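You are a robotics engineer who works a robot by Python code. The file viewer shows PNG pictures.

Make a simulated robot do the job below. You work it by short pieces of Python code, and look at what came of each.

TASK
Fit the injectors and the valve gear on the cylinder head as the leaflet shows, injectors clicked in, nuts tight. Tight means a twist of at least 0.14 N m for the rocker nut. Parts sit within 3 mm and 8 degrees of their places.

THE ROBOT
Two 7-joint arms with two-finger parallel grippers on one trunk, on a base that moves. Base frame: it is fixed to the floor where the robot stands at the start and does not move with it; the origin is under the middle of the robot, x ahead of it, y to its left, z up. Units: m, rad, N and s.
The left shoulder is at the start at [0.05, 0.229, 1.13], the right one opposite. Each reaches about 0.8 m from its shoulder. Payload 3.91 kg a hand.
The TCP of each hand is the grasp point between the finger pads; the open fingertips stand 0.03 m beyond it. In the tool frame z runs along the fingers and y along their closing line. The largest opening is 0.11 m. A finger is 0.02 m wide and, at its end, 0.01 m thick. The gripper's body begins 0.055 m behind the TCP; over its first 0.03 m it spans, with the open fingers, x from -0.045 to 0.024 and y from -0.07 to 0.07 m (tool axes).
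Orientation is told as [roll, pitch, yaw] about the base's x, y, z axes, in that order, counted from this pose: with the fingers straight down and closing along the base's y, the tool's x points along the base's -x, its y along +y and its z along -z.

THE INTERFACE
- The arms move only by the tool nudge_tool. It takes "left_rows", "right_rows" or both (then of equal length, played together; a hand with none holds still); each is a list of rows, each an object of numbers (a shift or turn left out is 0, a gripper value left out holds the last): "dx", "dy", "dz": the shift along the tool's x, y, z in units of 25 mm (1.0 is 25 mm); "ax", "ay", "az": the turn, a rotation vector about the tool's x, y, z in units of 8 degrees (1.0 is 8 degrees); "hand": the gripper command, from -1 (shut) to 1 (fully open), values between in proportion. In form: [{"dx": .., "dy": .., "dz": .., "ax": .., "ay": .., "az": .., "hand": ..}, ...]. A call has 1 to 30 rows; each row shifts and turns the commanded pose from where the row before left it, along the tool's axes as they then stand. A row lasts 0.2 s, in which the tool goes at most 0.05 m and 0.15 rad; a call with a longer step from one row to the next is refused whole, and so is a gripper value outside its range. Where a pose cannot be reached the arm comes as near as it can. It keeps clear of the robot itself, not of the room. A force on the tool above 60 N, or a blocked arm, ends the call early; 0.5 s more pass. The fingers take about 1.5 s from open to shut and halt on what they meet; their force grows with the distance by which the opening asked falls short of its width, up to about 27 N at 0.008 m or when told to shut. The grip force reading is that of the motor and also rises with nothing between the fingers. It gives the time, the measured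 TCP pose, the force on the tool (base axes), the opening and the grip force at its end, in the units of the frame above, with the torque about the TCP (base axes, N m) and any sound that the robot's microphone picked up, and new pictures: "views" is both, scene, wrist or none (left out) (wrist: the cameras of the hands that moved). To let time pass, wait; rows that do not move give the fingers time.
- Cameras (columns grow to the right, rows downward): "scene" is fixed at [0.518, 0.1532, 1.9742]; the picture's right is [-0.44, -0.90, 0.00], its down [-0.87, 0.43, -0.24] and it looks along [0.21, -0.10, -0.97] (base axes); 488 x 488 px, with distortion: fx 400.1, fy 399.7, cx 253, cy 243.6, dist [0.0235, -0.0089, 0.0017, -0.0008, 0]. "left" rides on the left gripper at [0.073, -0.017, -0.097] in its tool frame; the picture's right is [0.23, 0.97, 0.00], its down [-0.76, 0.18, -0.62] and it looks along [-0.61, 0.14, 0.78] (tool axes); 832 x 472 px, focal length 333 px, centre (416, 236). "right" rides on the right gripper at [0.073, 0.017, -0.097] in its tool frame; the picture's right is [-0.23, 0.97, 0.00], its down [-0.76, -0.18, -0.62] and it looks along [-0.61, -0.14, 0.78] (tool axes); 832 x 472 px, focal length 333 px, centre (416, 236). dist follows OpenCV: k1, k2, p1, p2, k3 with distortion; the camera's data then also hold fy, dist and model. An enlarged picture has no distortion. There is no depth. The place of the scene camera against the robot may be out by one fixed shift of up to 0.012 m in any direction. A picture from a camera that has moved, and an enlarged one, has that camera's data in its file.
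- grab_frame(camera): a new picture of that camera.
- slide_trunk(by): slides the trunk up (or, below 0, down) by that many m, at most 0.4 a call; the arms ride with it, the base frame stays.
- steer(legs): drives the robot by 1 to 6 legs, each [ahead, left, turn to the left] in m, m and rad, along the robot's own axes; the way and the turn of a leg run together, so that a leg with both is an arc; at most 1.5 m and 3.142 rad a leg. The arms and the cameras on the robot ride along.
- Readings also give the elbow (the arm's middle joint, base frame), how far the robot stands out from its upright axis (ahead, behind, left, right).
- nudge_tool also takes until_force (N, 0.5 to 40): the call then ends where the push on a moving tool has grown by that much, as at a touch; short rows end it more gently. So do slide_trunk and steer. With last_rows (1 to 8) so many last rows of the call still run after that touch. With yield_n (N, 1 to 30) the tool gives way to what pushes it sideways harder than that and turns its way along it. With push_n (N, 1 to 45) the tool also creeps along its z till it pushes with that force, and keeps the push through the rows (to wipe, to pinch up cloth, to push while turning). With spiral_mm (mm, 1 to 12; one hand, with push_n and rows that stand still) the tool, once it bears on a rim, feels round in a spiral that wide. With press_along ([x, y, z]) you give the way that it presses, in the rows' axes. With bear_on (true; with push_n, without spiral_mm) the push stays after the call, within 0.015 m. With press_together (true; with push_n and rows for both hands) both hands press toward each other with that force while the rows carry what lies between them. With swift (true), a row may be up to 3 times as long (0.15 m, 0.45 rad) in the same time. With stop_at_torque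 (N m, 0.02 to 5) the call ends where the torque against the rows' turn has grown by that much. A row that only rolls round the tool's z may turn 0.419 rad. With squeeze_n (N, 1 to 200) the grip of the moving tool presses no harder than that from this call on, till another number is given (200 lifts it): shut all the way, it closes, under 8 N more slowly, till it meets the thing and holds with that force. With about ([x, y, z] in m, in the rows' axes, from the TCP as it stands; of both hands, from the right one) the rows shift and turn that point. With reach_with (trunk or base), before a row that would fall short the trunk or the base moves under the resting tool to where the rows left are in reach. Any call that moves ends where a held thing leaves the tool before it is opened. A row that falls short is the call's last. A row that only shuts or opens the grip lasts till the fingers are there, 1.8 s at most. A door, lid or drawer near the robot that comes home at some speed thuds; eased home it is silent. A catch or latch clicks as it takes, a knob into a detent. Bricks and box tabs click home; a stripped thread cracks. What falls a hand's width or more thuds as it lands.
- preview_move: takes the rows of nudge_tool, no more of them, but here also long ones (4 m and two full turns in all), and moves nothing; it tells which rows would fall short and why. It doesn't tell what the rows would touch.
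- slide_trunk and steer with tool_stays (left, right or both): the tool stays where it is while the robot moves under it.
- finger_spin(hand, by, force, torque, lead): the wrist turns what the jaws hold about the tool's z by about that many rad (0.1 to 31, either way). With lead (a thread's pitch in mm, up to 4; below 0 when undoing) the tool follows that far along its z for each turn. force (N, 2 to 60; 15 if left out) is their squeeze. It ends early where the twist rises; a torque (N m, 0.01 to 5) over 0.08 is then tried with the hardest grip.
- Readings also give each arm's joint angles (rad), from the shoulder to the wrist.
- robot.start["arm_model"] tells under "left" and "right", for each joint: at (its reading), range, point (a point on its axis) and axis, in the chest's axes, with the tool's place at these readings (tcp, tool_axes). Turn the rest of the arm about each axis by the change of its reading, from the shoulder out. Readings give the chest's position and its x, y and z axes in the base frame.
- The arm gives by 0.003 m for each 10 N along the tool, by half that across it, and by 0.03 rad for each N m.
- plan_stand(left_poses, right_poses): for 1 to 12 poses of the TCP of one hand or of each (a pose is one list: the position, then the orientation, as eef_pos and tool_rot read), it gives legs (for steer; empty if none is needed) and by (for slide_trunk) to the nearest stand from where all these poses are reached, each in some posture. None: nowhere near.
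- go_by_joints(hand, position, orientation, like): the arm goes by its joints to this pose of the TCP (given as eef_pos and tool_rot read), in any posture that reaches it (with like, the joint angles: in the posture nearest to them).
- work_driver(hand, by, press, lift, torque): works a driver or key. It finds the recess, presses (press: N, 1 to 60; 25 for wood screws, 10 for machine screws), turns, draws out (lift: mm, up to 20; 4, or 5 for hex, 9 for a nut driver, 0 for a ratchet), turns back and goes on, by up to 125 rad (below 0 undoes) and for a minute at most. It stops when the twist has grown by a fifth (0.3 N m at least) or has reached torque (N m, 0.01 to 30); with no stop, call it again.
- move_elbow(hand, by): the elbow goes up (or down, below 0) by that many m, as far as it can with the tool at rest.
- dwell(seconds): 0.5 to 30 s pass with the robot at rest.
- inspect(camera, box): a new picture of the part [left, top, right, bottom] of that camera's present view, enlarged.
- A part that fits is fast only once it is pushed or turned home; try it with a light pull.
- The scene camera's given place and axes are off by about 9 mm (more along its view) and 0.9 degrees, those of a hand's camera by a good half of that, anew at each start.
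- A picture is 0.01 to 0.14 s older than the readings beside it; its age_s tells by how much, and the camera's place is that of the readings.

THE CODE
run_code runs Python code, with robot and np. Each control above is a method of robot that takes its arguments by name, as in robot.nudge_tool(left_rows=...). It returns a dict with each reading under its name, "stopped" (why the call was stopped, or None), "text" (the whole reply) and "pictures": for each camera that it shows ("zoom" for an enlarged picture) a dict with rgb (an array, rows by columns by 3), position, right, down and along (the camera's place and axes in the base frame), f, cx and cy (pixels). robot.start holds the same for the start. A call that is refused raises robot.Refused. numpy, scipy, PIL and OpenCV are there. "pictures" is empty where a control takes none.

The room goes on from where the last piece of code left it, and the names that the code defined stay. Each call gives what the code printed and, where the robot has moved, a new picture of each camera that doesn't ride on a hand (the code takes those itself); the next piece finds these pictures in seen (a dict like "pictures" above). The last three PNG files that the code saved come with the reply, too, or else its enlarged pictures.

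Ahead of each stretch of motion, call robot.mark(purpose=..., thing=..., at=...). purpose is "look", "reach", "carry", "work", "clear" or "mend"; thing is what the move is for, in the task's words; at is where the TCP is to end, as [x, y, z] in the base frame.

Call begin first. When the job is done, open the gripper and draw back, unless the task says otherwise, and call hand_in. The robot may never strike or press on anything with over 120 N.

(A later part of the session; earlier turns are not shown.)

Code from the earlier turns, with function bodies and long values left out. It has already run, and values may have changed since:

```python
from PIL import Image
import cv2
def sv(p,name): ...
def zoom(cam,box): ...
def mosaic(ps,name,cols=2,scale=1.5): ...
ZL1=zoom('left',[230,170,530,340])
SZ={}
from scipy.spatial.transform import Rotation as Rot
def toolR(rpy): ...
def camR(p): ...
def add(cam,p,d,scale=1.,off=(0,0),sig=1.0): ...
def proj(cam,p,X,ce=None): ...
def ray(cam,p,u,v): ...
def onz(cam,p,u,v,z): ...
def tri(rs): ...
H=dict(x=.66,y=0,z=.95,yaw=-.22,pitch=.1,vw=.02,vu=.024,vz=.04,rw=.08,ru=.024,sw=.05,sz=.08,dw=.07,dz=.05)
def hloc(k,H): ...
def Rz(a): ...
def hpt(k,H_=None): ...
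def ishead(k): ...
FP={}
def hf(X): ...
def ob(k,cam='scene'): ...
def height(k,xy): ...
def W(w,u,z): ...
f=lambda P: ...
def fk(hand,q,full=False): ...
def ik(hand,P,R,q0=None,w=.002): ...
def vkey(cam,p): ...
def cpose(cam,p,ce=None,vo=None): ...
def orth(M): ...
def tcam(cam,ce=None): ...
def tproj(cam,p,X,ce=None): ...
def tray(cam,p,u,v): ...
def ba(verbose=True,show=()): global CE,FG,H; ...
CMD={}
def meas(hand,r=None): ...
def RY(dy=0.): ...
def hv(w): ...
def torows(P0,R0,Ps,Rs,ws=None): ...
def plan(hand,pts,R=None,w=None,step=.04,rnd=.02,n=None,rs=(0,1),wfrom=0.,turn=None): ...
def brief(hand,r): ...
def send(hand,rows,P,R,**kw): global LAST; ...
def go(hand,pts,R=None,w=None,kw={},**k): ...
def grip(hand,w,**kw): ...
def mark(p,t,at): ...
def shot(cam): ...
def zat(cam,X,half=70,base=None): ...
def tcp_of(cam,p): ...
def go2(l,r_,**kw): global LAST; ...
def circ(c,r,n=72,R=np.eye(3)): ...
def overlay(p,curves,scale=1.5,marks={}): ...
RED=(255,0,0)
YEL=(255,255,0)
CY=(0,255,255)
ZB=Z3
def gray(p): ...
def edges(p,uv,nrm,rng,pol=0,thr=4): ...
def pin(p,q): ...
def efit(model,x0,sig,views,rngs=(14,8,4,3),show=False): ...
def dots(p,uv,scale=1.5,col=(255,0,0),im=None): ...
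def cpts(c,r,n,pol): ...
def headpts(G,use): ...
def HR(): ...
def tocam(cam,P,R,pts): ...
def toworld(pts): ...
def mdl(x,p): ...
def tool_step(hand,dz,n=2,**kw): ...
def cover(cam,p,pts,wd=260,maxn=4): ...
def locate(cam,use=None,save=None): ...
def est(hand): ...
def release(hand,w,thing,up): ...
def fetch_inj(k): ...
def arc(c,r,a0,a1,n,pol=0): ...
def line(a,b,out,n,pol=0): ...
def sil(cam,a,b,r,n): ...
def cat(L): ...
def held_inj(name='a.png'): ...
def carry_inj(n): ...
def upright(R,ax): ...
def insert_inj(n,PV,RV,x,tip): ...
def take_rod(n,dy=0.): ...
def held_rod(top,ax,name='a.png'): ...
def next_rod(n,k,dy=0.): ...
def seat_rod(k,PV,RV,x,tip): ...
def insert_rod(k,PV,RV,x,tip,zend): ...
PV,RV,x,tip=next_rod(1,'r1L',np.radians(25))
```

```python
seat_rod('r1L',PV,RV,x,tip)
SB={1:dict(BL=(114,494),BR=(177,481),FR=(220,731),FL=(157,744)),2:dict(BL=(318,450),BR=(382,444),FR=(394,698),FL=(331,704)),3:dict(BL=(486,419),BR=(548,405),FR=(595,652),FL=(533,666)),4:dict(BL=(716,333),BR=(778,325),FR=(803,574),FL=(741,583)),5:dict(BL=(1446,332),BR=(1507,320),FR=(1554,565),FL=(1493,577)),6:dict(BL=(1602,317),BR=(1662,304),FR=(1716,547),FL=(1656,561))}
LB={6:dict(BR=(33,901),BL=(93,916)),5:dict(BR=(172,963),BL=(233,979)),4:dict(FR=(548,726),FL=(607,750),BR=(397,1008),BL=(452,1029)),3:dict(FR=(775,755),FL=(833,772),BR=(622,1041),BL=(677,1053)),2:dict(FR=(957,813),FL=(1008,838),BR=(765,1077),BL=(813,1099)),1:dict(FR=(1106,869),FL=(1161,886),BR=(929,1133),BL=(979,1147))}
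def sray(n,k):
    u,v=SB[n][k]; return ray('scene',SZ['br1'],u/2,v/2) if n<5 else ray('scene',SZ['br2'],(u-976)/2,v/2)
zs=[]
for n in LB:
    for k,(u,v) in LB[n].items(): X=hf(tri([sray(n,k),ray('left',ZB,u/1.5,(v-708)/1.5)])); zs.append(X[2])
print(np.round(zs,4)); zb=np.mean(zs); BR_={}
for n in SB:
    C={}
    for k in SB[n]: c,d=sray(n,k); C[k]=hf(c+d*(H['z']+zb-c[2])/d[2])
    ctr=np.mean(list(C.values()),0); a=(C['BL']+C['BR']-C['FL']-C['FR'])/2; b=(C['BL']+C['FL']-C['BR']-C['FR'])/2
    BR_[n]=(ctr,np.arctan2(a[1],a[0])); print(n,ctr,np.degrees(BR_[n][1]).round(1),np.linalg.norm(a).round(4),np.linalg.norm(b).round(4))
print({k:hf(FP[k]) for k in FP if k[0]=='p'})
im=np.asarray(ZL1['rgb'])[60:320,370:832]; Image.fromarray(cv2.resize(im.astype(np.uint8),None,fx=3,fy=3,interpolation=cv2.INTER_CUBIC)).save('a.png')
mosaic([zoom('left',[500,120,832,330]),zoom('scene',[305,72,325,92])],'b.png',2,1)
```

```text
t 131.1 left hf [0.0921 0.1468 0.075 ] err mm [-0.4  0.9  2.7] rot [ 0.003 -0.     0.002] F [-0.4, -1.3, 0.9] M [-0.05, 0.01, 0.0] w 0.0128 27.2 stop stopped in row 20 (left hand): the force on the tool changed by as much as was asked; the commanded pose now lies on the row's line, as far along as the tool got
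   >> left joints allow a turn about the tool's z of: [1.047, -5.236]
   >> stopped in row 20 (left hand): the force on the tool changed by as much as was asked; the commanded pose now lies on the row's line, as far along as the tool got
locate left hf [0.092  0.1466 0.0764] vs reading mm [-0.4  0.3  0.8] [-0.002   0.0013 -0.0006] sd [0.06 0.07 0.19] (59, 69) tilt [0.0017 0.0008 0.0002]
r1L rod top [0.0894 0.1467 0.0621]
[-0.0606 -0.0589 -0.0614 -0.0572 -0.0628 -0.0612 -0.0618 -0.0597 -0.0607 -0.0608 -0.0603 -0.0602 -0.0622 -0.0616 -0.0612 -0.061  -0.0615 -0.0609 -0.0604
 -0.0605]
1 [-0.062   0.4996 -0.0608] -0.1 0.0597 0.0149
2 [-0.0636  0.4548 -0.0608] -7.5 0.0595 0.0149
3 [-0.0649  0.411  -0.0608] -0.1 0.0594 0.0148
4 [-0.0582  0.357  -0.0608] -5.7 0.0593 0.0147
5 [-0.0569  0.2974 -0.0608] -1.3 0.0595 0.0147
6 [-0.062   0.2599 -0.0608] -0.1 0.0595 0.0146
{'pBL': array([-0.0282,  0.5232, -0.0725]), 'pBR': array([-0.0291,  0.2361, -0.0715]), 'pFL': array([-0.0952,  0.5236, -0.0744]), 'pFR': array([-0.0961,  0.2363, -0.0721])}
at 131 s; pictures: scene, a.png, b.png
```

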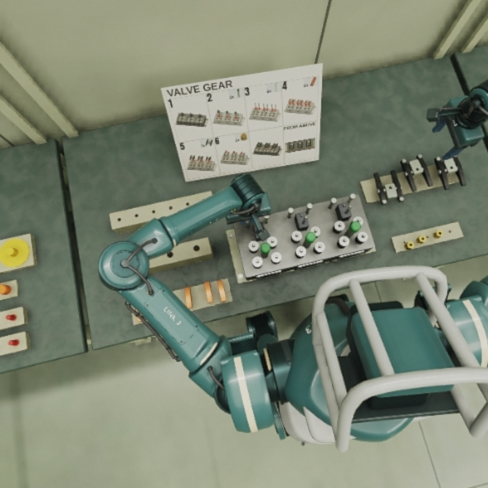

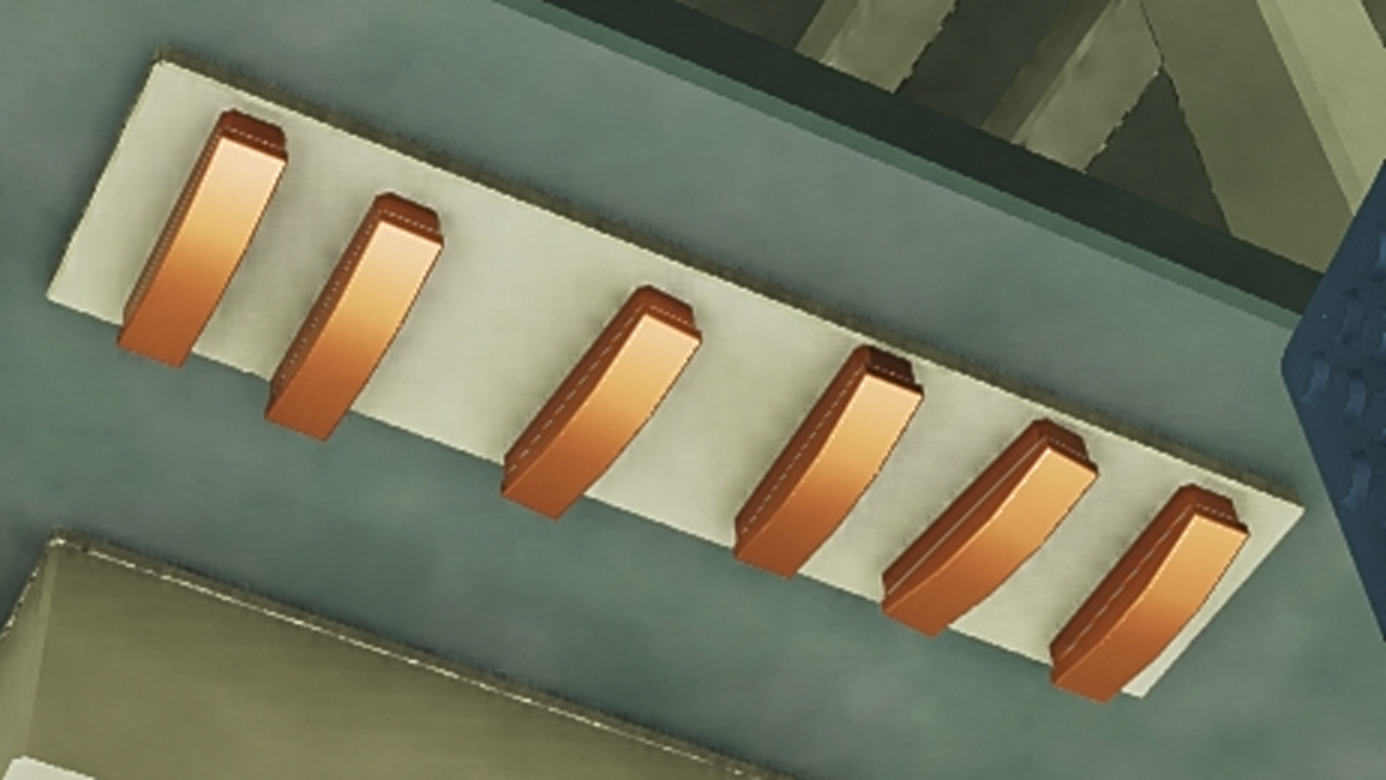

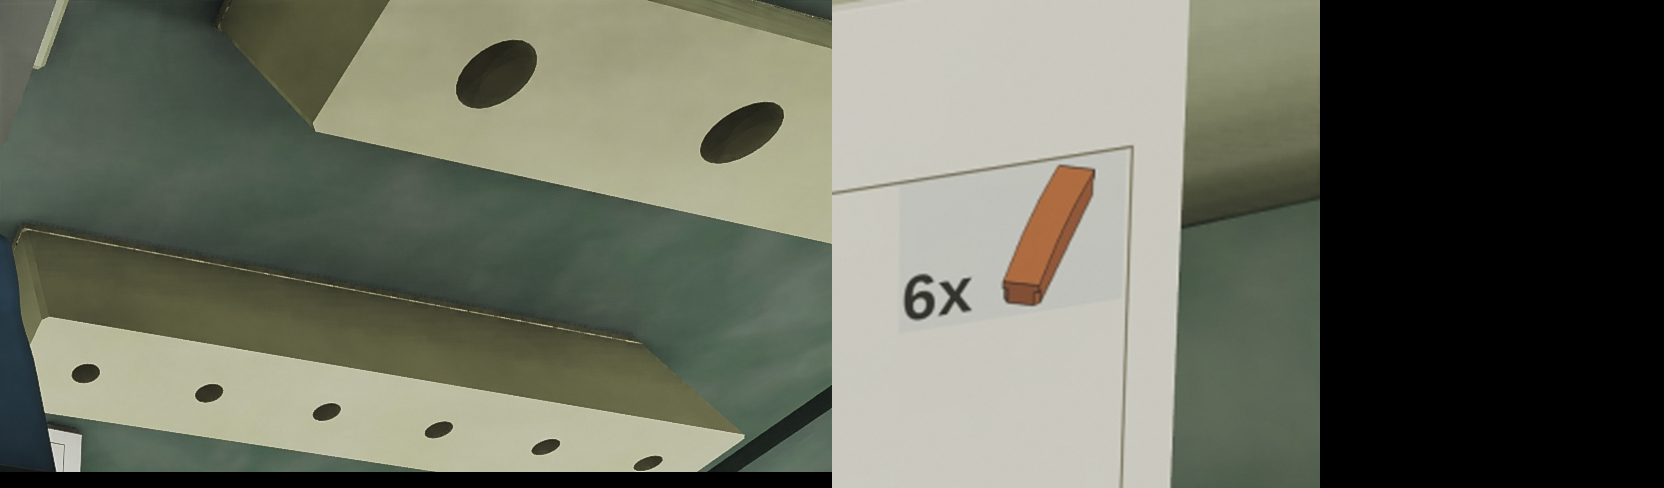

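```python
release('left',.026,'push rod',.04)
c=hf(CMD['left'][0]); b,a=BR_[6]; Rt=RY(np.pi/2+a)
args=dict(pts=[W(c[0],c[1],.125),W(.04,.235,.13),W(b[0],b[1]+.004,.075),W(b[0],b[1]+.002,-.008)],R=Rt,w=.074,wfrom=.3,rnd=.03,rs=(.12,.8))
rows,P,R=plan('left',**args); print(len(rows))
full,_,_=plan('left',**dict(args,pts=args['pts'][:-1]+[W(b[0],b[1],-.043)]))
print(robot.preview_move(left_rows=full)['text'])
```

```text
t 131.7 left hf [0.0917 0.1471 0.0749] err mm [-0.3  0.5 -1.5] rot [ 0.002 -0.001  0.002] F [-0.4, 0.2, 0.1] M [0.01, -0.01, -0.06] w 0.0259 0.0 stop None
   >> left joints allow a turn about the tool's z of: [1.047, -5.236]
18
left hand would fall short: row 13 (row 13: joint 4 at its end (1 is at the shoulder); short by 0.01 m and 0.052 rad; another posture of the arm reaches the last pose; with reach_with the robot looks for a place from which the rows are in reach)
at 132 s; pictures: scene
```

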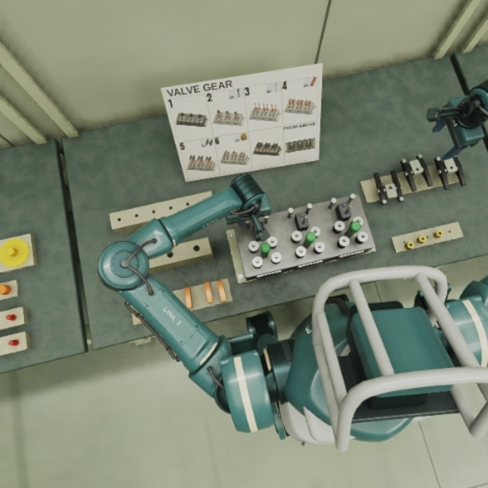

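```python
args=dict(pts=[W(c[0],c[1],.125),W(.03,.24,.13),W(b[0]+.045,b[1]+.003,.09),W(b[0]+.045,b[1]+.003,.04)],R=Rt,w=.074,wfrom=.3,rnd=.03,rs=(.12,.9))
rows,P,R=plan('left',**args); t=robot.preview_move(left_rows=rows)['text']; print(len(rows),t)
assert 'short' not in t
mark('reach','valve bridge',W(b[0],b[1],-.042))
r=go('left',**args)
r=robot.steer(legs=[[-.045,0,0]]); LAST=r
for h in('left','right'): CMD[h]=est(h); brief(h,r)
print(r['chest position'],r['robot x, y, heading'])
p=shot('left'); sv(p,'a.png')
```

```text
16 every row is in reach
t 135.3 left hf [-0.0187  0.263   0.0395] err mm [-1.7  0.2 -0.5] rot [-0.001  0.002 -0.002] F [0.4, -0.2, 0.0] M [0.0, 0.0, 0.02] w 0.0739 0.0 stop None
   >> left joints allow a turn about the tool's z of: [2.618, -3.316]
t 136.6 left hf [-0.0627  0.262   0.0387] err mm [ 0.1 -0.6  0.1] rot [-0.001 -0.001  0.001] F [-0.1, 0.2, -0.8] M [0.0, 0.0, -0.02] w 0.0739 0.0 stop None
t 136.6 right hf [ 0.1114 -0.3897  0.1485] err mm [ 0.6 -0.3 -0.4] rot [ 0.001 -0.001  0.   ] F [0.1, 0.1, -0.6] M [0.03, -0.02, 0.0] w 0.0699 0.0 stop None
[0.325, 0.0082, 1.1268] [0.3264, 0.012, -0.211]
at 137 s; pictures: scene, a.png
```

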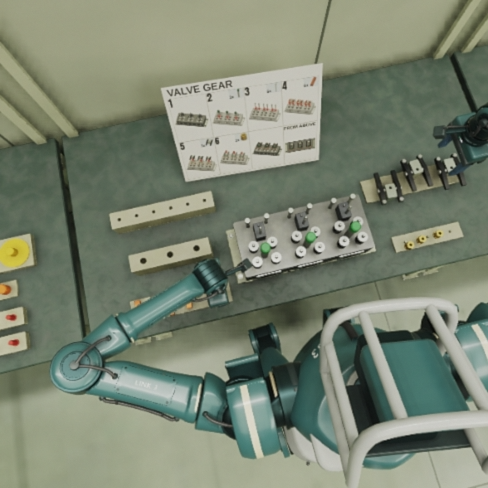

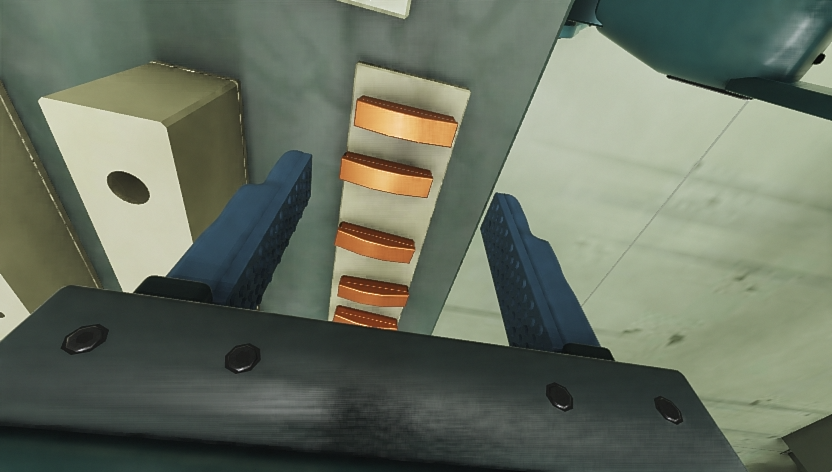

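```python
ZB1=zoom('left',[330,80,480,165]); ZB2=zoom('left',[300,50,540,205])
P,R=tcp_of('left',ZB1)
def bmodel(n):
    b,a=BR_[n]; return W(*b),Rz(H['yaw']+a)
cs=[]
o,Rb=bmodel(6)
for z in(0,-.0117):
    cs.append((proj('left',ZB1,o+np.array([[.03,.0075,z],[.03,-.0075,z],[-.03,-.0075,z],[-.03,.0075,z],[.03,.0075,z]])@Rb.T),CY))
mosaic([ZB1,overlay(ZB1,cs,1)],'a.png',1,1.5); mosaic([ZB2],'b.png',1,1.5)
```

```text
at 137 s; pictures: a.png, b.png
```

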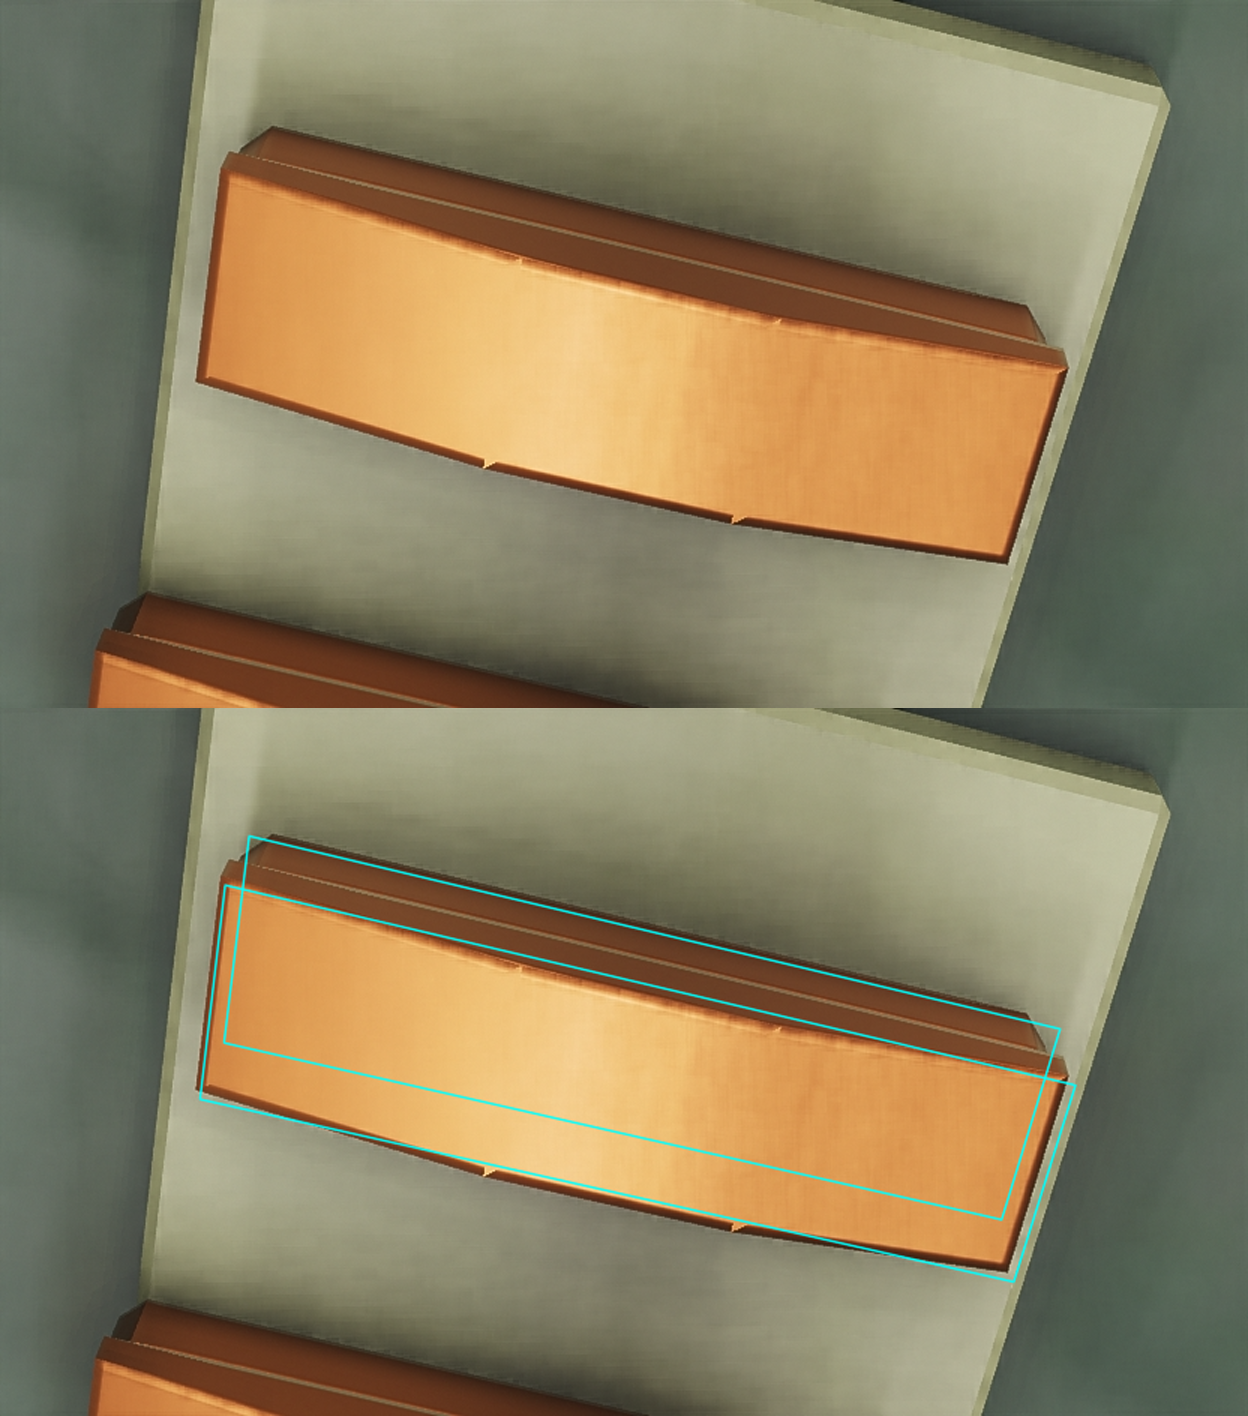

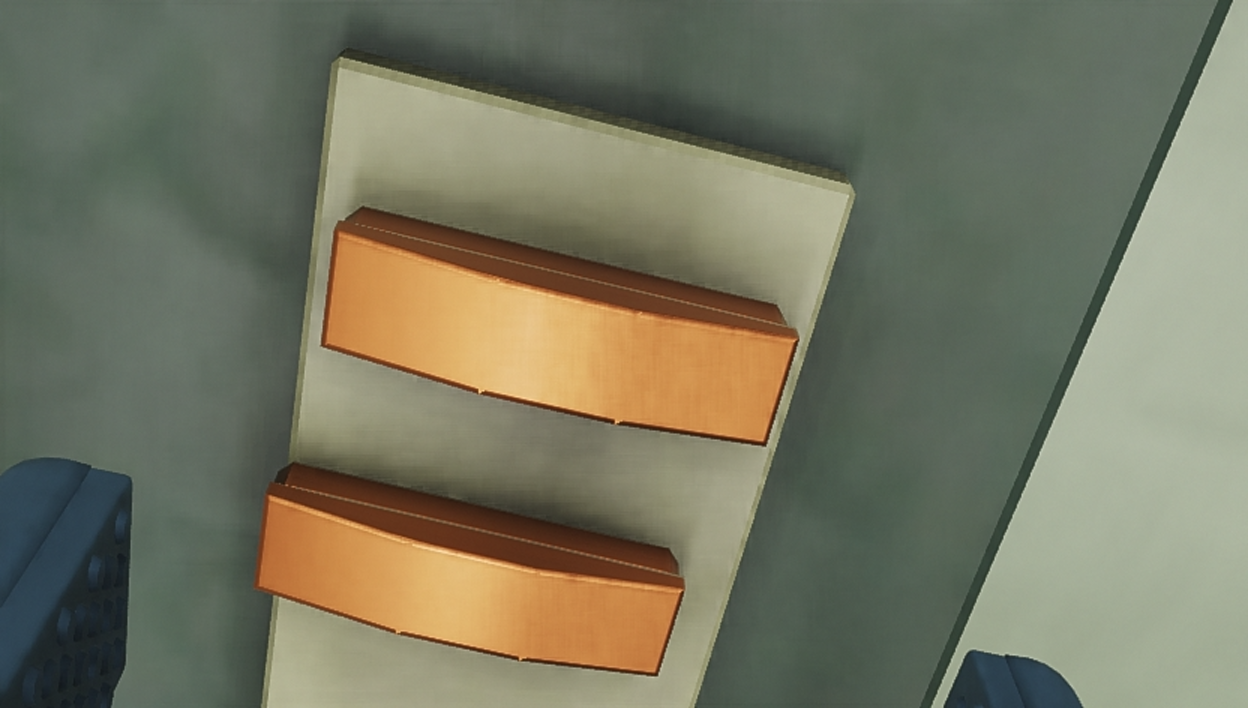

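```python
BG=dict(L=.030,Wd=.0075,hc=.005,hb=.012,xc=.009)
def bridge_pts(G):
    L,Wd,hc,hb,xc=[G[k] for k in('L','Wd','hc','hb','xc')]; out=[]
    prof=[(-L+.002,hc*.002/(L-xc)),(-xc,hc),(xc,hc),(L-.002,hc*.002/(L-xc))]
    for (a,za),(b,zb) in zip(prof[:-1],prof[1:]):
        out.append(line([a,Wd,za-.0003],[b,Wd,zb-.0003],[0,1,0],12)); out.append(line([a,-Wd,za-.0003],[b,-Wd,zb-.0003],[0,-1,0],10,-1))
    for s in(1,-1): out.append(line([s*L,-Wd+.001,-.0003],[s*L,Wd-.001,-.0003],[s,0,0],12))
    out.append(line([-.025,-Wd,-hb],[.025,-Wd,-hb],[0,-1,0],24))
    return cat(out)
def xf(pts,o,R): return [a@R.T+o if i!=2 else a for i,a in enumerate(pts)]
PE,RE=est('left'); o,Rb=bmodel(6); BK=list(BG)
def mdl(x,p): return tocam('left',PE,RE,xf(bridge_pts(dict(zip(BK,x[4:]))),o+x[:3],Rz(x[3])@Rb))
x,sd,nn,_=efit(mdl,np.r_[0,0,0,0,[BG[k] for k in BK]],[.001,.001,.001,.02,.0001,.0002,.001,.001,.001],[ZB1],rngs=(8,5,4,3,2)); print(x,sd,nn)
mosaic([dict(rgb=dots(ZB1,pin(ZB1,mdl(x,ZB1)[0]),1.5))],'a.png',1,1)
print(hf(o+x[:3]))
```

```text
[ 0.0004 -0.0013 -0.0005  0.0009  0.03    0.0072  0.0039  0.0123  0.0089] [0.0001 0.0002 0.0006 0.002  0.0001 0.     0.0003 0.0004 0.0009] (99, 109)
[-0.0613  0.2587 -0.0613]
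at 137 s; pictures: a.png
```

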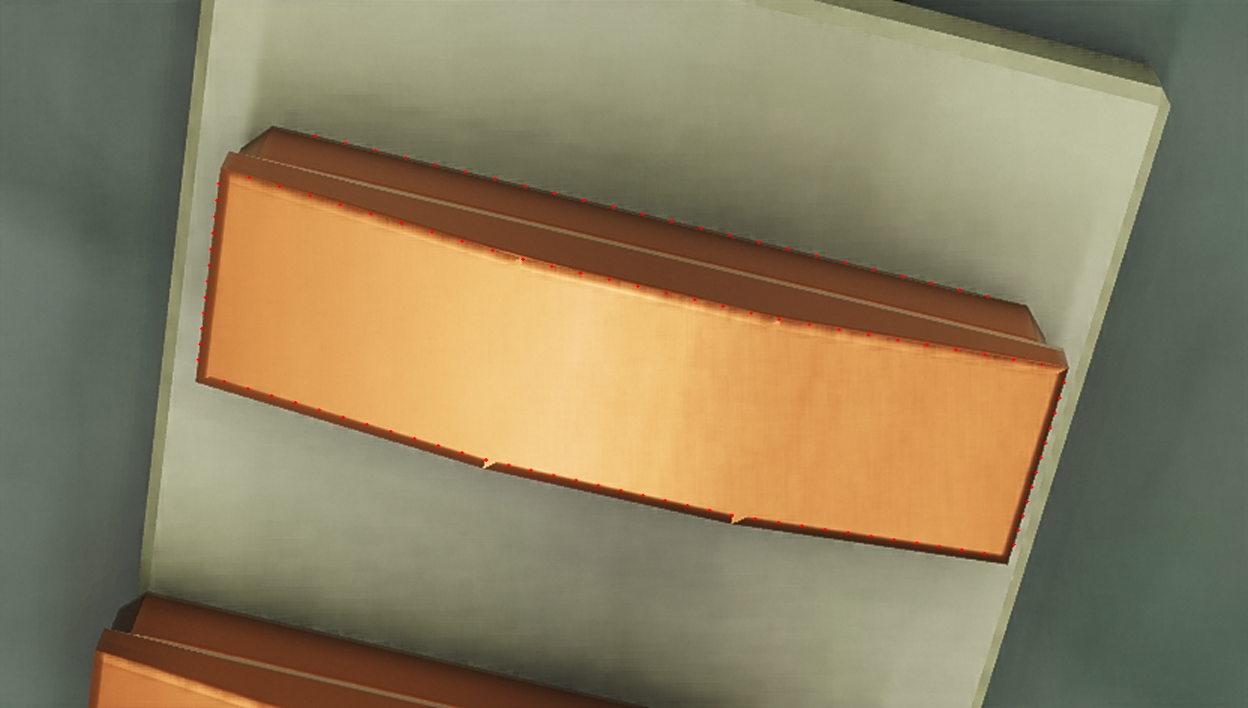

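```python
B6=o+x[:3]; a6=BR_[6][1]+x[3]
z=zoom('scene',[205,235,286,316])
cs=[(proj('scene',z,circ(W(-.022,.146,zz),.0135)),RED) for zz in(.0413+.081,)]
cs+=[(proj('scene',z,circ(W(-.022,.146,.0525+.081),.004)),YEL)]
cs+=[(proj('scene',z,circ(PE+RE@tcam('left')[0],.01)),CY)]
mosaic([overlay(z,cs,2)],'a.png',1,1)
```

```text
at 137 s; pictures: a.png
```

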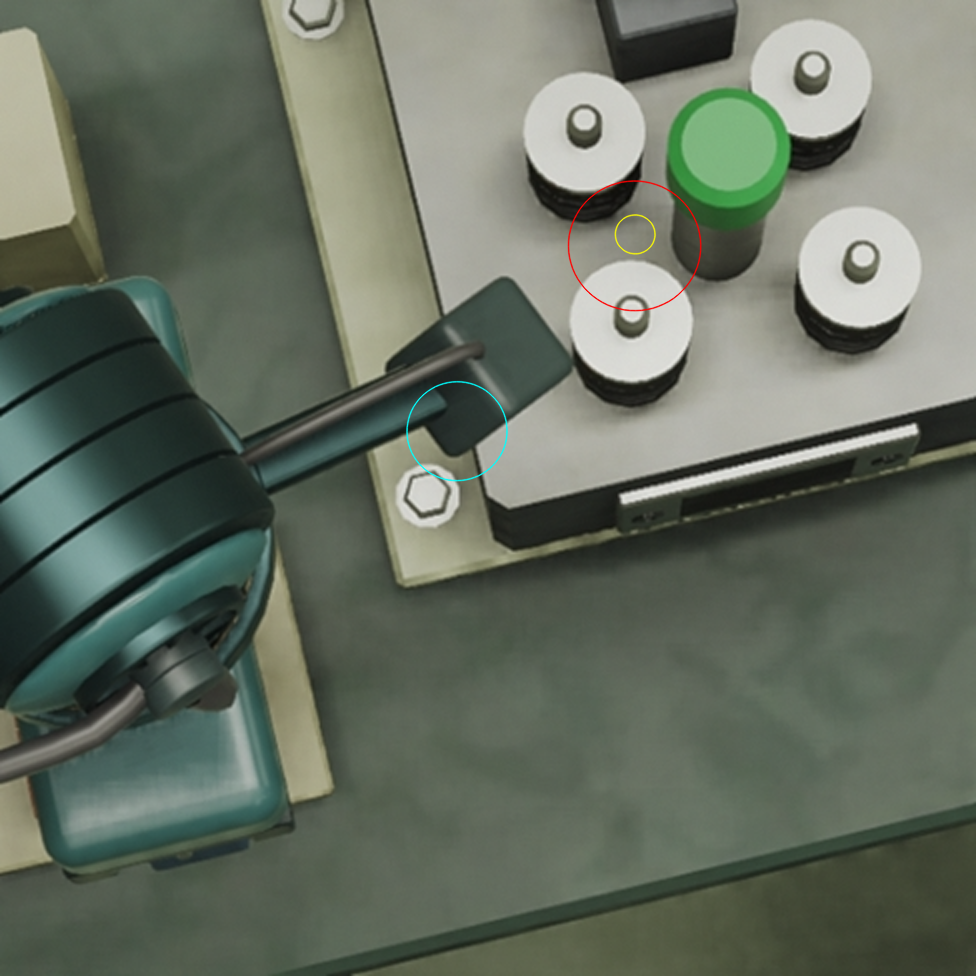

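```python
BG=dict(L=.0296,Wd=.0071,hc=.004,hb=.012,xc=.009)
def bridge_pts(G):
    L,Wd,hc,hb,xc=[G[k] for k in('L','Wd','hc','hb','xc')]; out=[]
    prof=[(-L+.002,hc*.002/(L-xc)),(-xc,hc),(xc,hc),(L-.002,hc*.002/(L-xc))]
    for (a,za),(b,zb) in zip(prof[:-1],prof[1:]):
        out.append(line([a,Wd,za],[b,Wd,zb],[0,1,0],12,-1)); out.append(line([a,-Wd,za],[b,-Wd,zb],[0,-1,0],12,-1))
    for s in(1,-1): out.append(line([s*L,-Wd+.001,0],[s*L,Wd-.001,0],[s,0,0],12,-1))
    out.append(line([-.025,-.0075,-hb],[.025,-.0075,-hb],[0,-1,0],24))
    return cat(out)
def take_bridge(o,a):
    Rt=RY(np.pi/2+a); T=np.r_[o[:2],H['z']-.0415]
    rows,P,R=plan('left',[T+[0,0,.02],T],Rt,step=.02,rnd=.005,rs=(0,.6))
    send('left',rows+[dict(hand=-1)],P,R)
    P,R=est('left'); return R.T@(o-P),R.T@Rz(H['yaw']+a)
def held_bridge(o,Rb,name='a.png',free=False):
    v=zoom('left',[295,125,525,255]); BK=list(BG)
    def mdl(x,p): return tocam('left',np.zeros(3),np.eye(3),xf(bridge_pts(dict(zip(BK,x[6:])) if free else BG),o+x[:3],Rot.from_rotvec(x[3:6]).as_matrix()@Rb))
    x0=np.zeros(6); sg=[.0015,.0007,.0005,.01,.01,.02]
    if free: x0=np.r_[x0,[BG[k] for k in BK]]; sg=sg+[.0001,.0002,.0005,.0007,.001]
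    x,sd,nn,_=efit(mdl,x0,sg,[v],rngs=(12,8,5,3,2))
    mosaic([dict(rgb=dots(v,pin(v,mdl(x,v)[0]),1.25))],name,1,1); print('held bridge',o+x[:3],'dx',x,'sd',sd[:6],nn)
    return o+x[:3],Rot.from_rotvec(x[3:6]).as_matrix()@Rb
ob_,Rb_=take_bridge(B6,a6); print(ob_,Rb_)
ob_[1]=0
o2,R2=held_bridge(ob_,Rb_,free=True)
```

```text
t 139.4 left hf [-0.0619  0.2592 -0.0414] err mm [-0.7  0.4  0.1] rot [-0.003 -0.003  0.004] F [0.2, -0.7, 0.2] M [-0.02, -0.02, -0.02] w 0.0597 27.2 stop None
   >> left joints allow a turn about the tool's z of: [2.793, -3.316]
[ 0.0002 -0.0003  0.0202] [[ 0.0035 -1.      0.0012]
 [-1.     -0.0035 -0.0033]
 [ 0.0034 -0.0012 -1.    ]]
held bridge [0.0002 0.0001 0.0205] dx [-0.0001  0.0001  0.0003 -0.0009 -0.0042 -0.0042  0.0296  0.0073  0.0039  0.0115  0.009 ] sd [0.0002 0.0001 0.0003 0.0077 0.0093 0.0046] (114, 116)
at 139 s; pictures: scene, a.png
```

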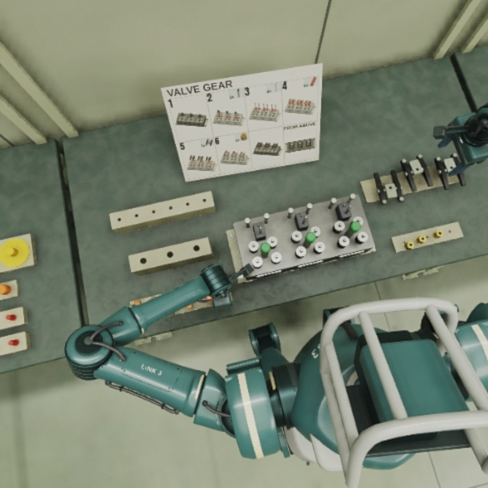

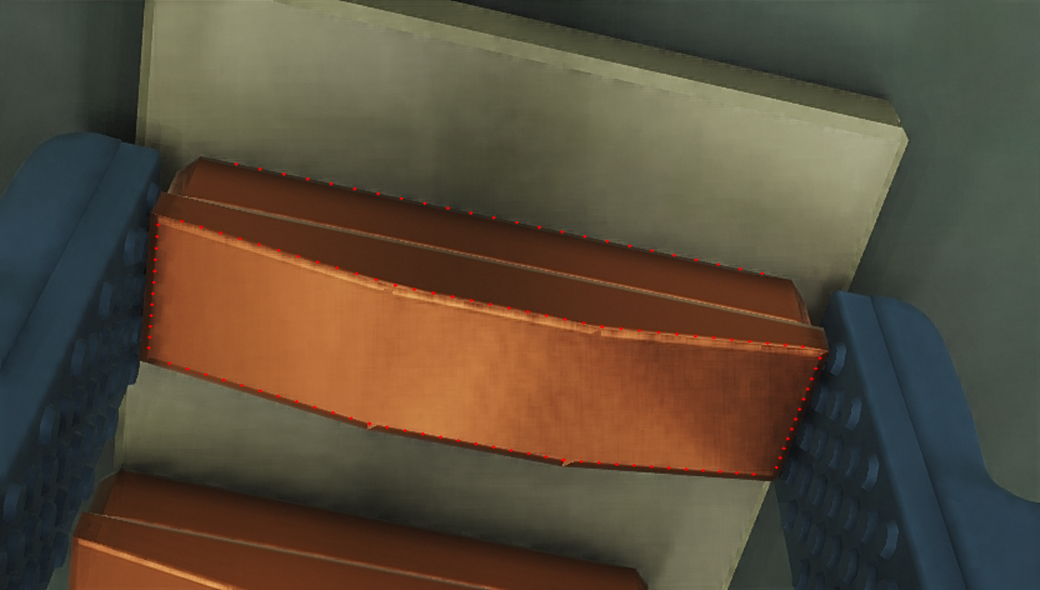

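```python
BG.update(Wd=.0073,hb=.0117)
def pair(k): return (hpt('v%sF%s'%(k[0],k[1]))+hpt('v%sB%s'%(k[0],k[1])))/2
def carry_bridge(k,o,Rb):
    c=hf(CMD['left'][0]); h=hf(pair(k)); out=-.004 if k[1]=='R' else .002
    Rt=Rz(H['yaw'])@Rb.T; Rt=upright(Rt,[0,0,1])
    mark('carry','valve bridge',W(0,h[1],.078))
    if k=='1L': pts=[W(c[0],c[1],.05),W(-.01,.215,.115),W(0,h[1]+out,.115),W(0,h[1]+out/2,.094)]
    else: pts=[W(c[0],c[1],.05),W(-.02,.21,.153),W(0,h[1]+out,.153),W(0,h[1]+out/2,.094)]
    go('left',pts,Rt,rnd=.02,rs=(.2,.8))
    PV,RV=locate('left'); o,Rb=held_bridge(o,Rb)
    print('bridge-pair',Rz(-H['yaw'])@(PV+RV@o-pair(k)),'rot',Rot.from_matrix(Rz(-H['yaw'])@RV@Rb).as_rotvec())
    return PV,RV,o,Rb
PV,RV,o2,R2=carry_bridge('3R',o2,R2); sv(shot('left'),'b.png')
```

```text
t 143.6 left hf [-0.0009 -0.1471  0.0935] err mm [-0.9  0.7 -0.5] rot [-0.003 -0.003  0.005] F [0.1, -0.4, -0.7] M [-0.01, -0.02, 0.01] w 0.0597 26.5 stop None
   >> left joints allow a turn about the tool's z of: [2.793, -2.443]
locate left hf [-0.0012 -0.147   0.0936] vs reading mm [-0.9  1.   0.4] [-0.0007  0.0006 -0.0006] sd [0.1  0.12 0.16] (122, 143) tilt [-0.0023 -0.0017  0.0026]
held bridge [-0.      0.      0.0208] dx [-0.0002 -0.      0.0003 -0.0013 -0.0057  0.0009] sd [0.0001 0.0001 0.0002 0.0075 0.0037 0.0045] (109, 110)
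bridge-pair [-0.0012 -0.0012  0.0198] rot [0.0092 0.0035 0.0017]
at 144 s; pictures: scene, a.png, b.png
```

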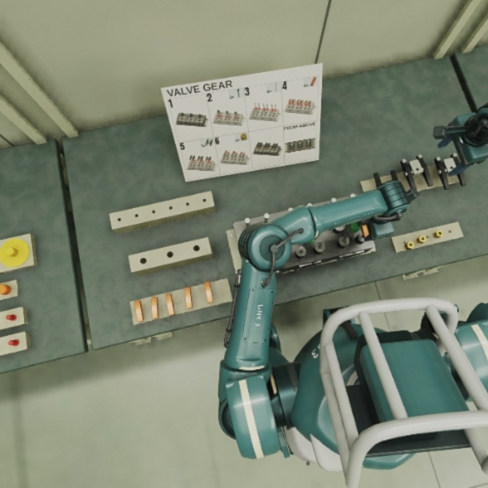

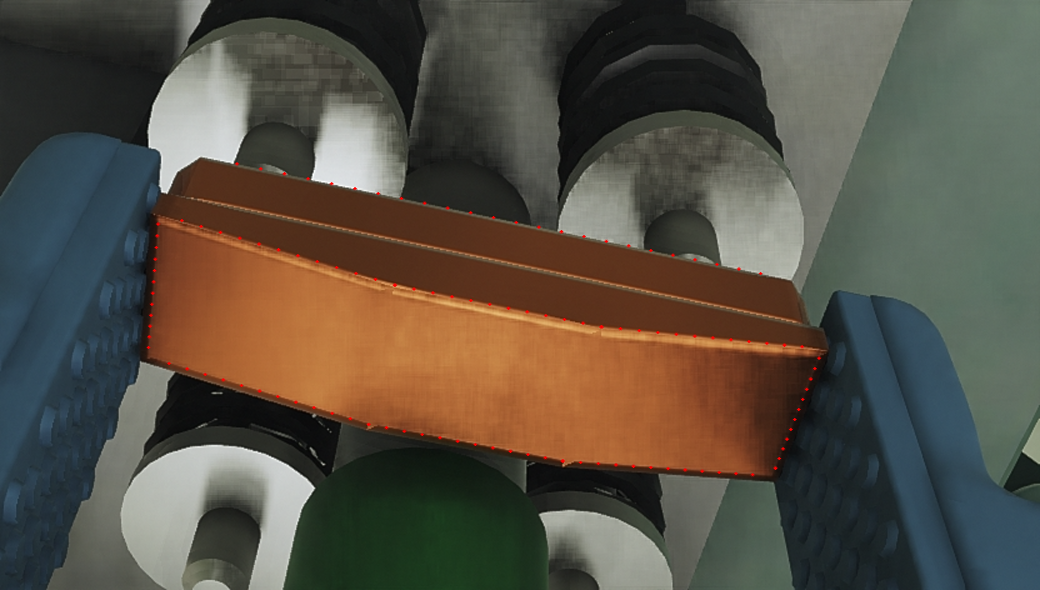

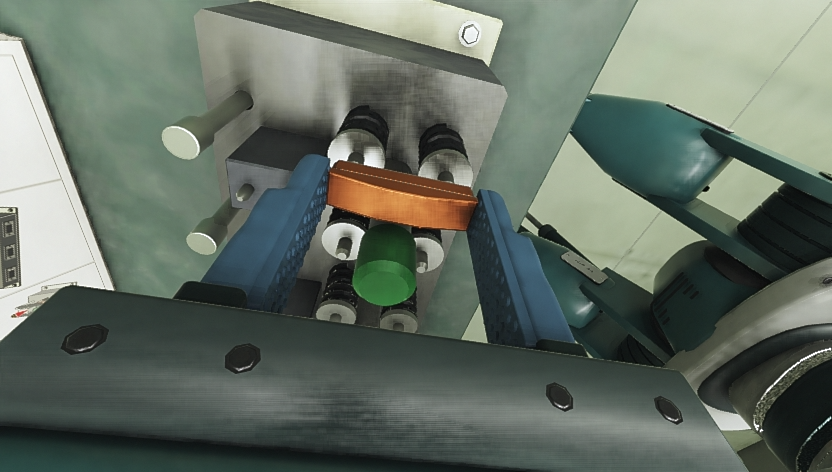

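```python
def seat_bridge(k,PV,RV,o,Rb):
    CMD['left']=(PV,RV); yaw=Rot.from_matrix(Rz(-H['yaw'])@RV@Rb).as_rotvec()[2]
    Rt=Rz(-yaw)@RV; b=pair(k)-Rt@o
    mark('work','valve bridge',b+[0,0,.005])
    r=go('left',[b+[0,0,.016],b+[0,0,.0]],Rt,step=.003,rnd=.001,rs=(0,.3),kw=dict(until_force=4))
    P,R=locate('left'); o,Rb=held_bridge(o,Rb); d=Rz(-H['yaw'])@(P+R@o-pair(k)); print(k,'bridge-pair',d,'rot',Rot.from_matrix(Rz(-H['yaw'])@R@Rb).as_rotvec())
    CMD['left']=(P,Rt); return d
d=seat_bridge('3R',PV,RV,o2,R2)
```

```text
t 145.6 left hf [-0.0004 -0.146   0.0761] err mm [-0.4 -0.2  2.4] rot [-0.001 -0.002  0.004] F [0.8, -0.7, 2.3] M [-0.02, 0.03, -0.02] w 0.0597 26.9 stop None
   >> left joints allow a turn about the tool's z of: [2.967, -2.443]
locate left hf [ 0.0004 -0.1453  0.0766] vs reading mm [0.3 1.4 0.4] [-0.0003 -0.0005  0.0016] sd [0.11 0.14 0.17] (71, 102) tilt [-0.0001 -0.0013  0.0047]
held bridge [-0.      0.      0.0208] dx [-0.      0.      0.     -0.0009  0.0001 -0.0005] sd [0.0001 0.0001 0.0002 0.0073 0.0035 0.0044] (110, 110)
3R bridge-pair [0.0004 0.0006 0.0028] rot [0.0093 0.003  0.0052]
at 146 s; pictures: scene, a.png
```

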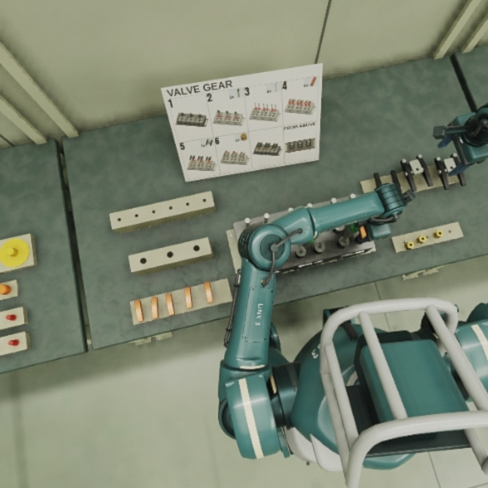

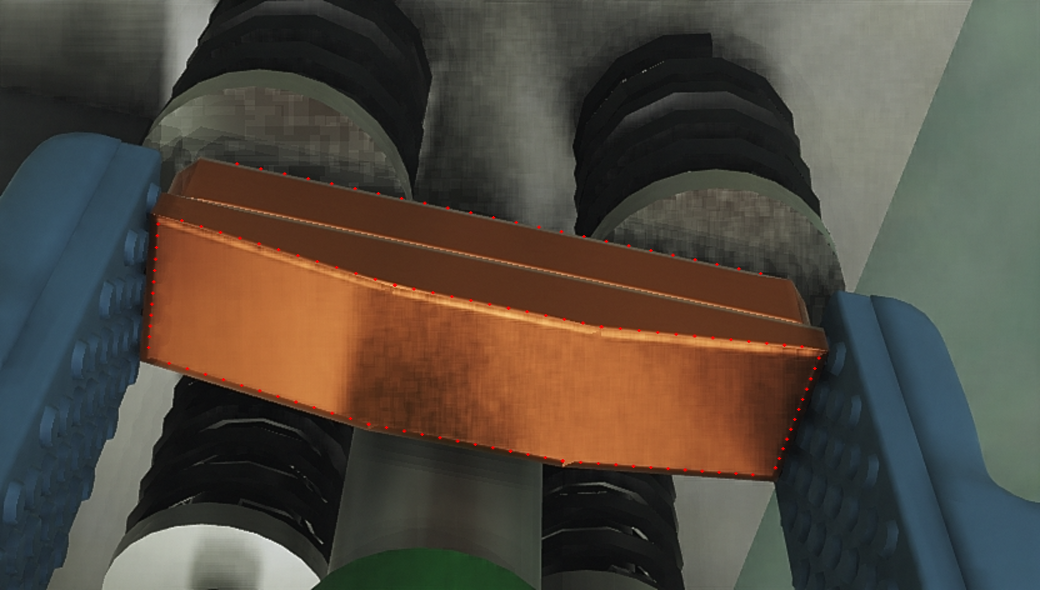

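```python
def next_bridge(n,k):
    release('left',.072,'valve bridge',.06)
    c=hf(CMD['left'][0]); b,a=BR_[n]; Rt=RY(np.pi/2+a); out=-.002 if (c[1]+.12)%.12>.06 else .002
    mark('reach','valve bridge',W(b[0],b[1],-.0415))
    go('left',[W(c[0],c[1]+out,.15),W(-.02,.2,.15),W(b[0],b[1],.04),W(b[0],b[1],-.015)],Rt,rnd=.02,rs=(.3,.9))
    PE,RE=est('left'); o,Rb=bmodel(n); o[2]=H['z']-.0614
    v=zat('left',o,110)
    def mdl(x,p): return tocam('left',PE,RE,xf(bridge_pts(BG),o+x[:3],Rz(x[3])@Rb))
    x,sd,nn,_=efit(mdl,np.zeros(4),[.001,.001,.0006,.02],[v],rngs=(14,8,5,3,2)); print('bridge on tray',x,nn)
    mosaic([dict(rgb=dots(v,pin(v,mdl(x,v)[0]),1.))],'b.png',1,1)
    assert nn[0]>80
    CMD['left']=(PE,orth(RE+CMD['left'][1]))
    ob_,Rb_=take_bridge(o+x[:3],a+x[3]); assert .058<LAST['left_width']<.0615
    ob_[1]=0; o2,R2=held_bridge(ob_,Rb_)
    return carry_bridge(k,o2,R2)
PV,RV,o2,R2=next_bridge(5,'3L'); sv(shot('left'),'c.png')
```

```text
t 146.2 left hf [ 0.0014 -0.1451  0.0747] err mm [ 1.   0.2 -1.9] rot [ 0.     0.001 -0.006] F [0.1, 0.3, 0.1] M [0.0, -0.01, 0.01] w 0.0717 0.1 stop None
   >> left joints allow a turn about the tool's z of: [2.967, -2.443]
t 150.2 left hf [-0.0568  0.2957 -0.0156] err mm [ 0.1 -1.7 -0.6] rot [ 0.001  0.003 -0.002] F [1.5, -0.5, 0.6] M [0.01, -0.01, 0.03] w 0.0717 0.0 stop None
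   >> left joints allow a turn about the tool's z of: [2.443, -3.491]
bridge on tray [ 0.0006 -0.0011 -0.0006  0.005 ] (96, 114)
t 152.4 left hf [-0.0572  0.2983 -0.0408] err mm [-1.2  1.8  0.7] rot [-0.001  0.001  0.002] F [0.1, -1.1, -0.4] M [-0.01, -0.04, 0.0] w 0.0596 27.2 stop None
   >> left joints allow a turn about the tool's z of: [2.443, -3.491]
held bridge [-0.0002  0.0001  0.0208] dx [-0.0013  0.0001 -0.0005 -0.0064 -0.0079 -0.0033] sd [0.0001 0.0001 0.0002 0.0075 0.0037 0.0046] (116, 119)
t 156.2 left hf [ 0.0001 -0.0922  0.0939] err mm [ 0.1  0.7 -0.1] rot [ 0.002  0.001 -0.002] F [-0.5, 1.3, -0.6] M [0.01, 0.02, -0.01] w 0.0596 27.1 stop None
   >> left joints allow a turn about the tool's z of: [2.967, -3.316]
locate left hf [ 0.0001 -0.0919  0.0927] vs reading mm [-0.4  0.8 -0.4] [-0.0021  0.0007  0.001 ] sd [0.09 0.05 0.11] (125, 150) tilt [-0.001   0.0011 -0.0015]
held bridge [-0.0003  0.      0.0208] dx [-0.     -0.0001 -0.     -0.0023  0.0038 -0.0007] sd [0.0001 0.0001 0.0002 0.0074 0.0046 0.0045] (88, 88)
bridge-pair [0.0001 0.0022 0.019 ] rot [ 0.0024  0.0072 -0.0008]
at 156 s; pictures: scene, b.png, a.png, c.png
```

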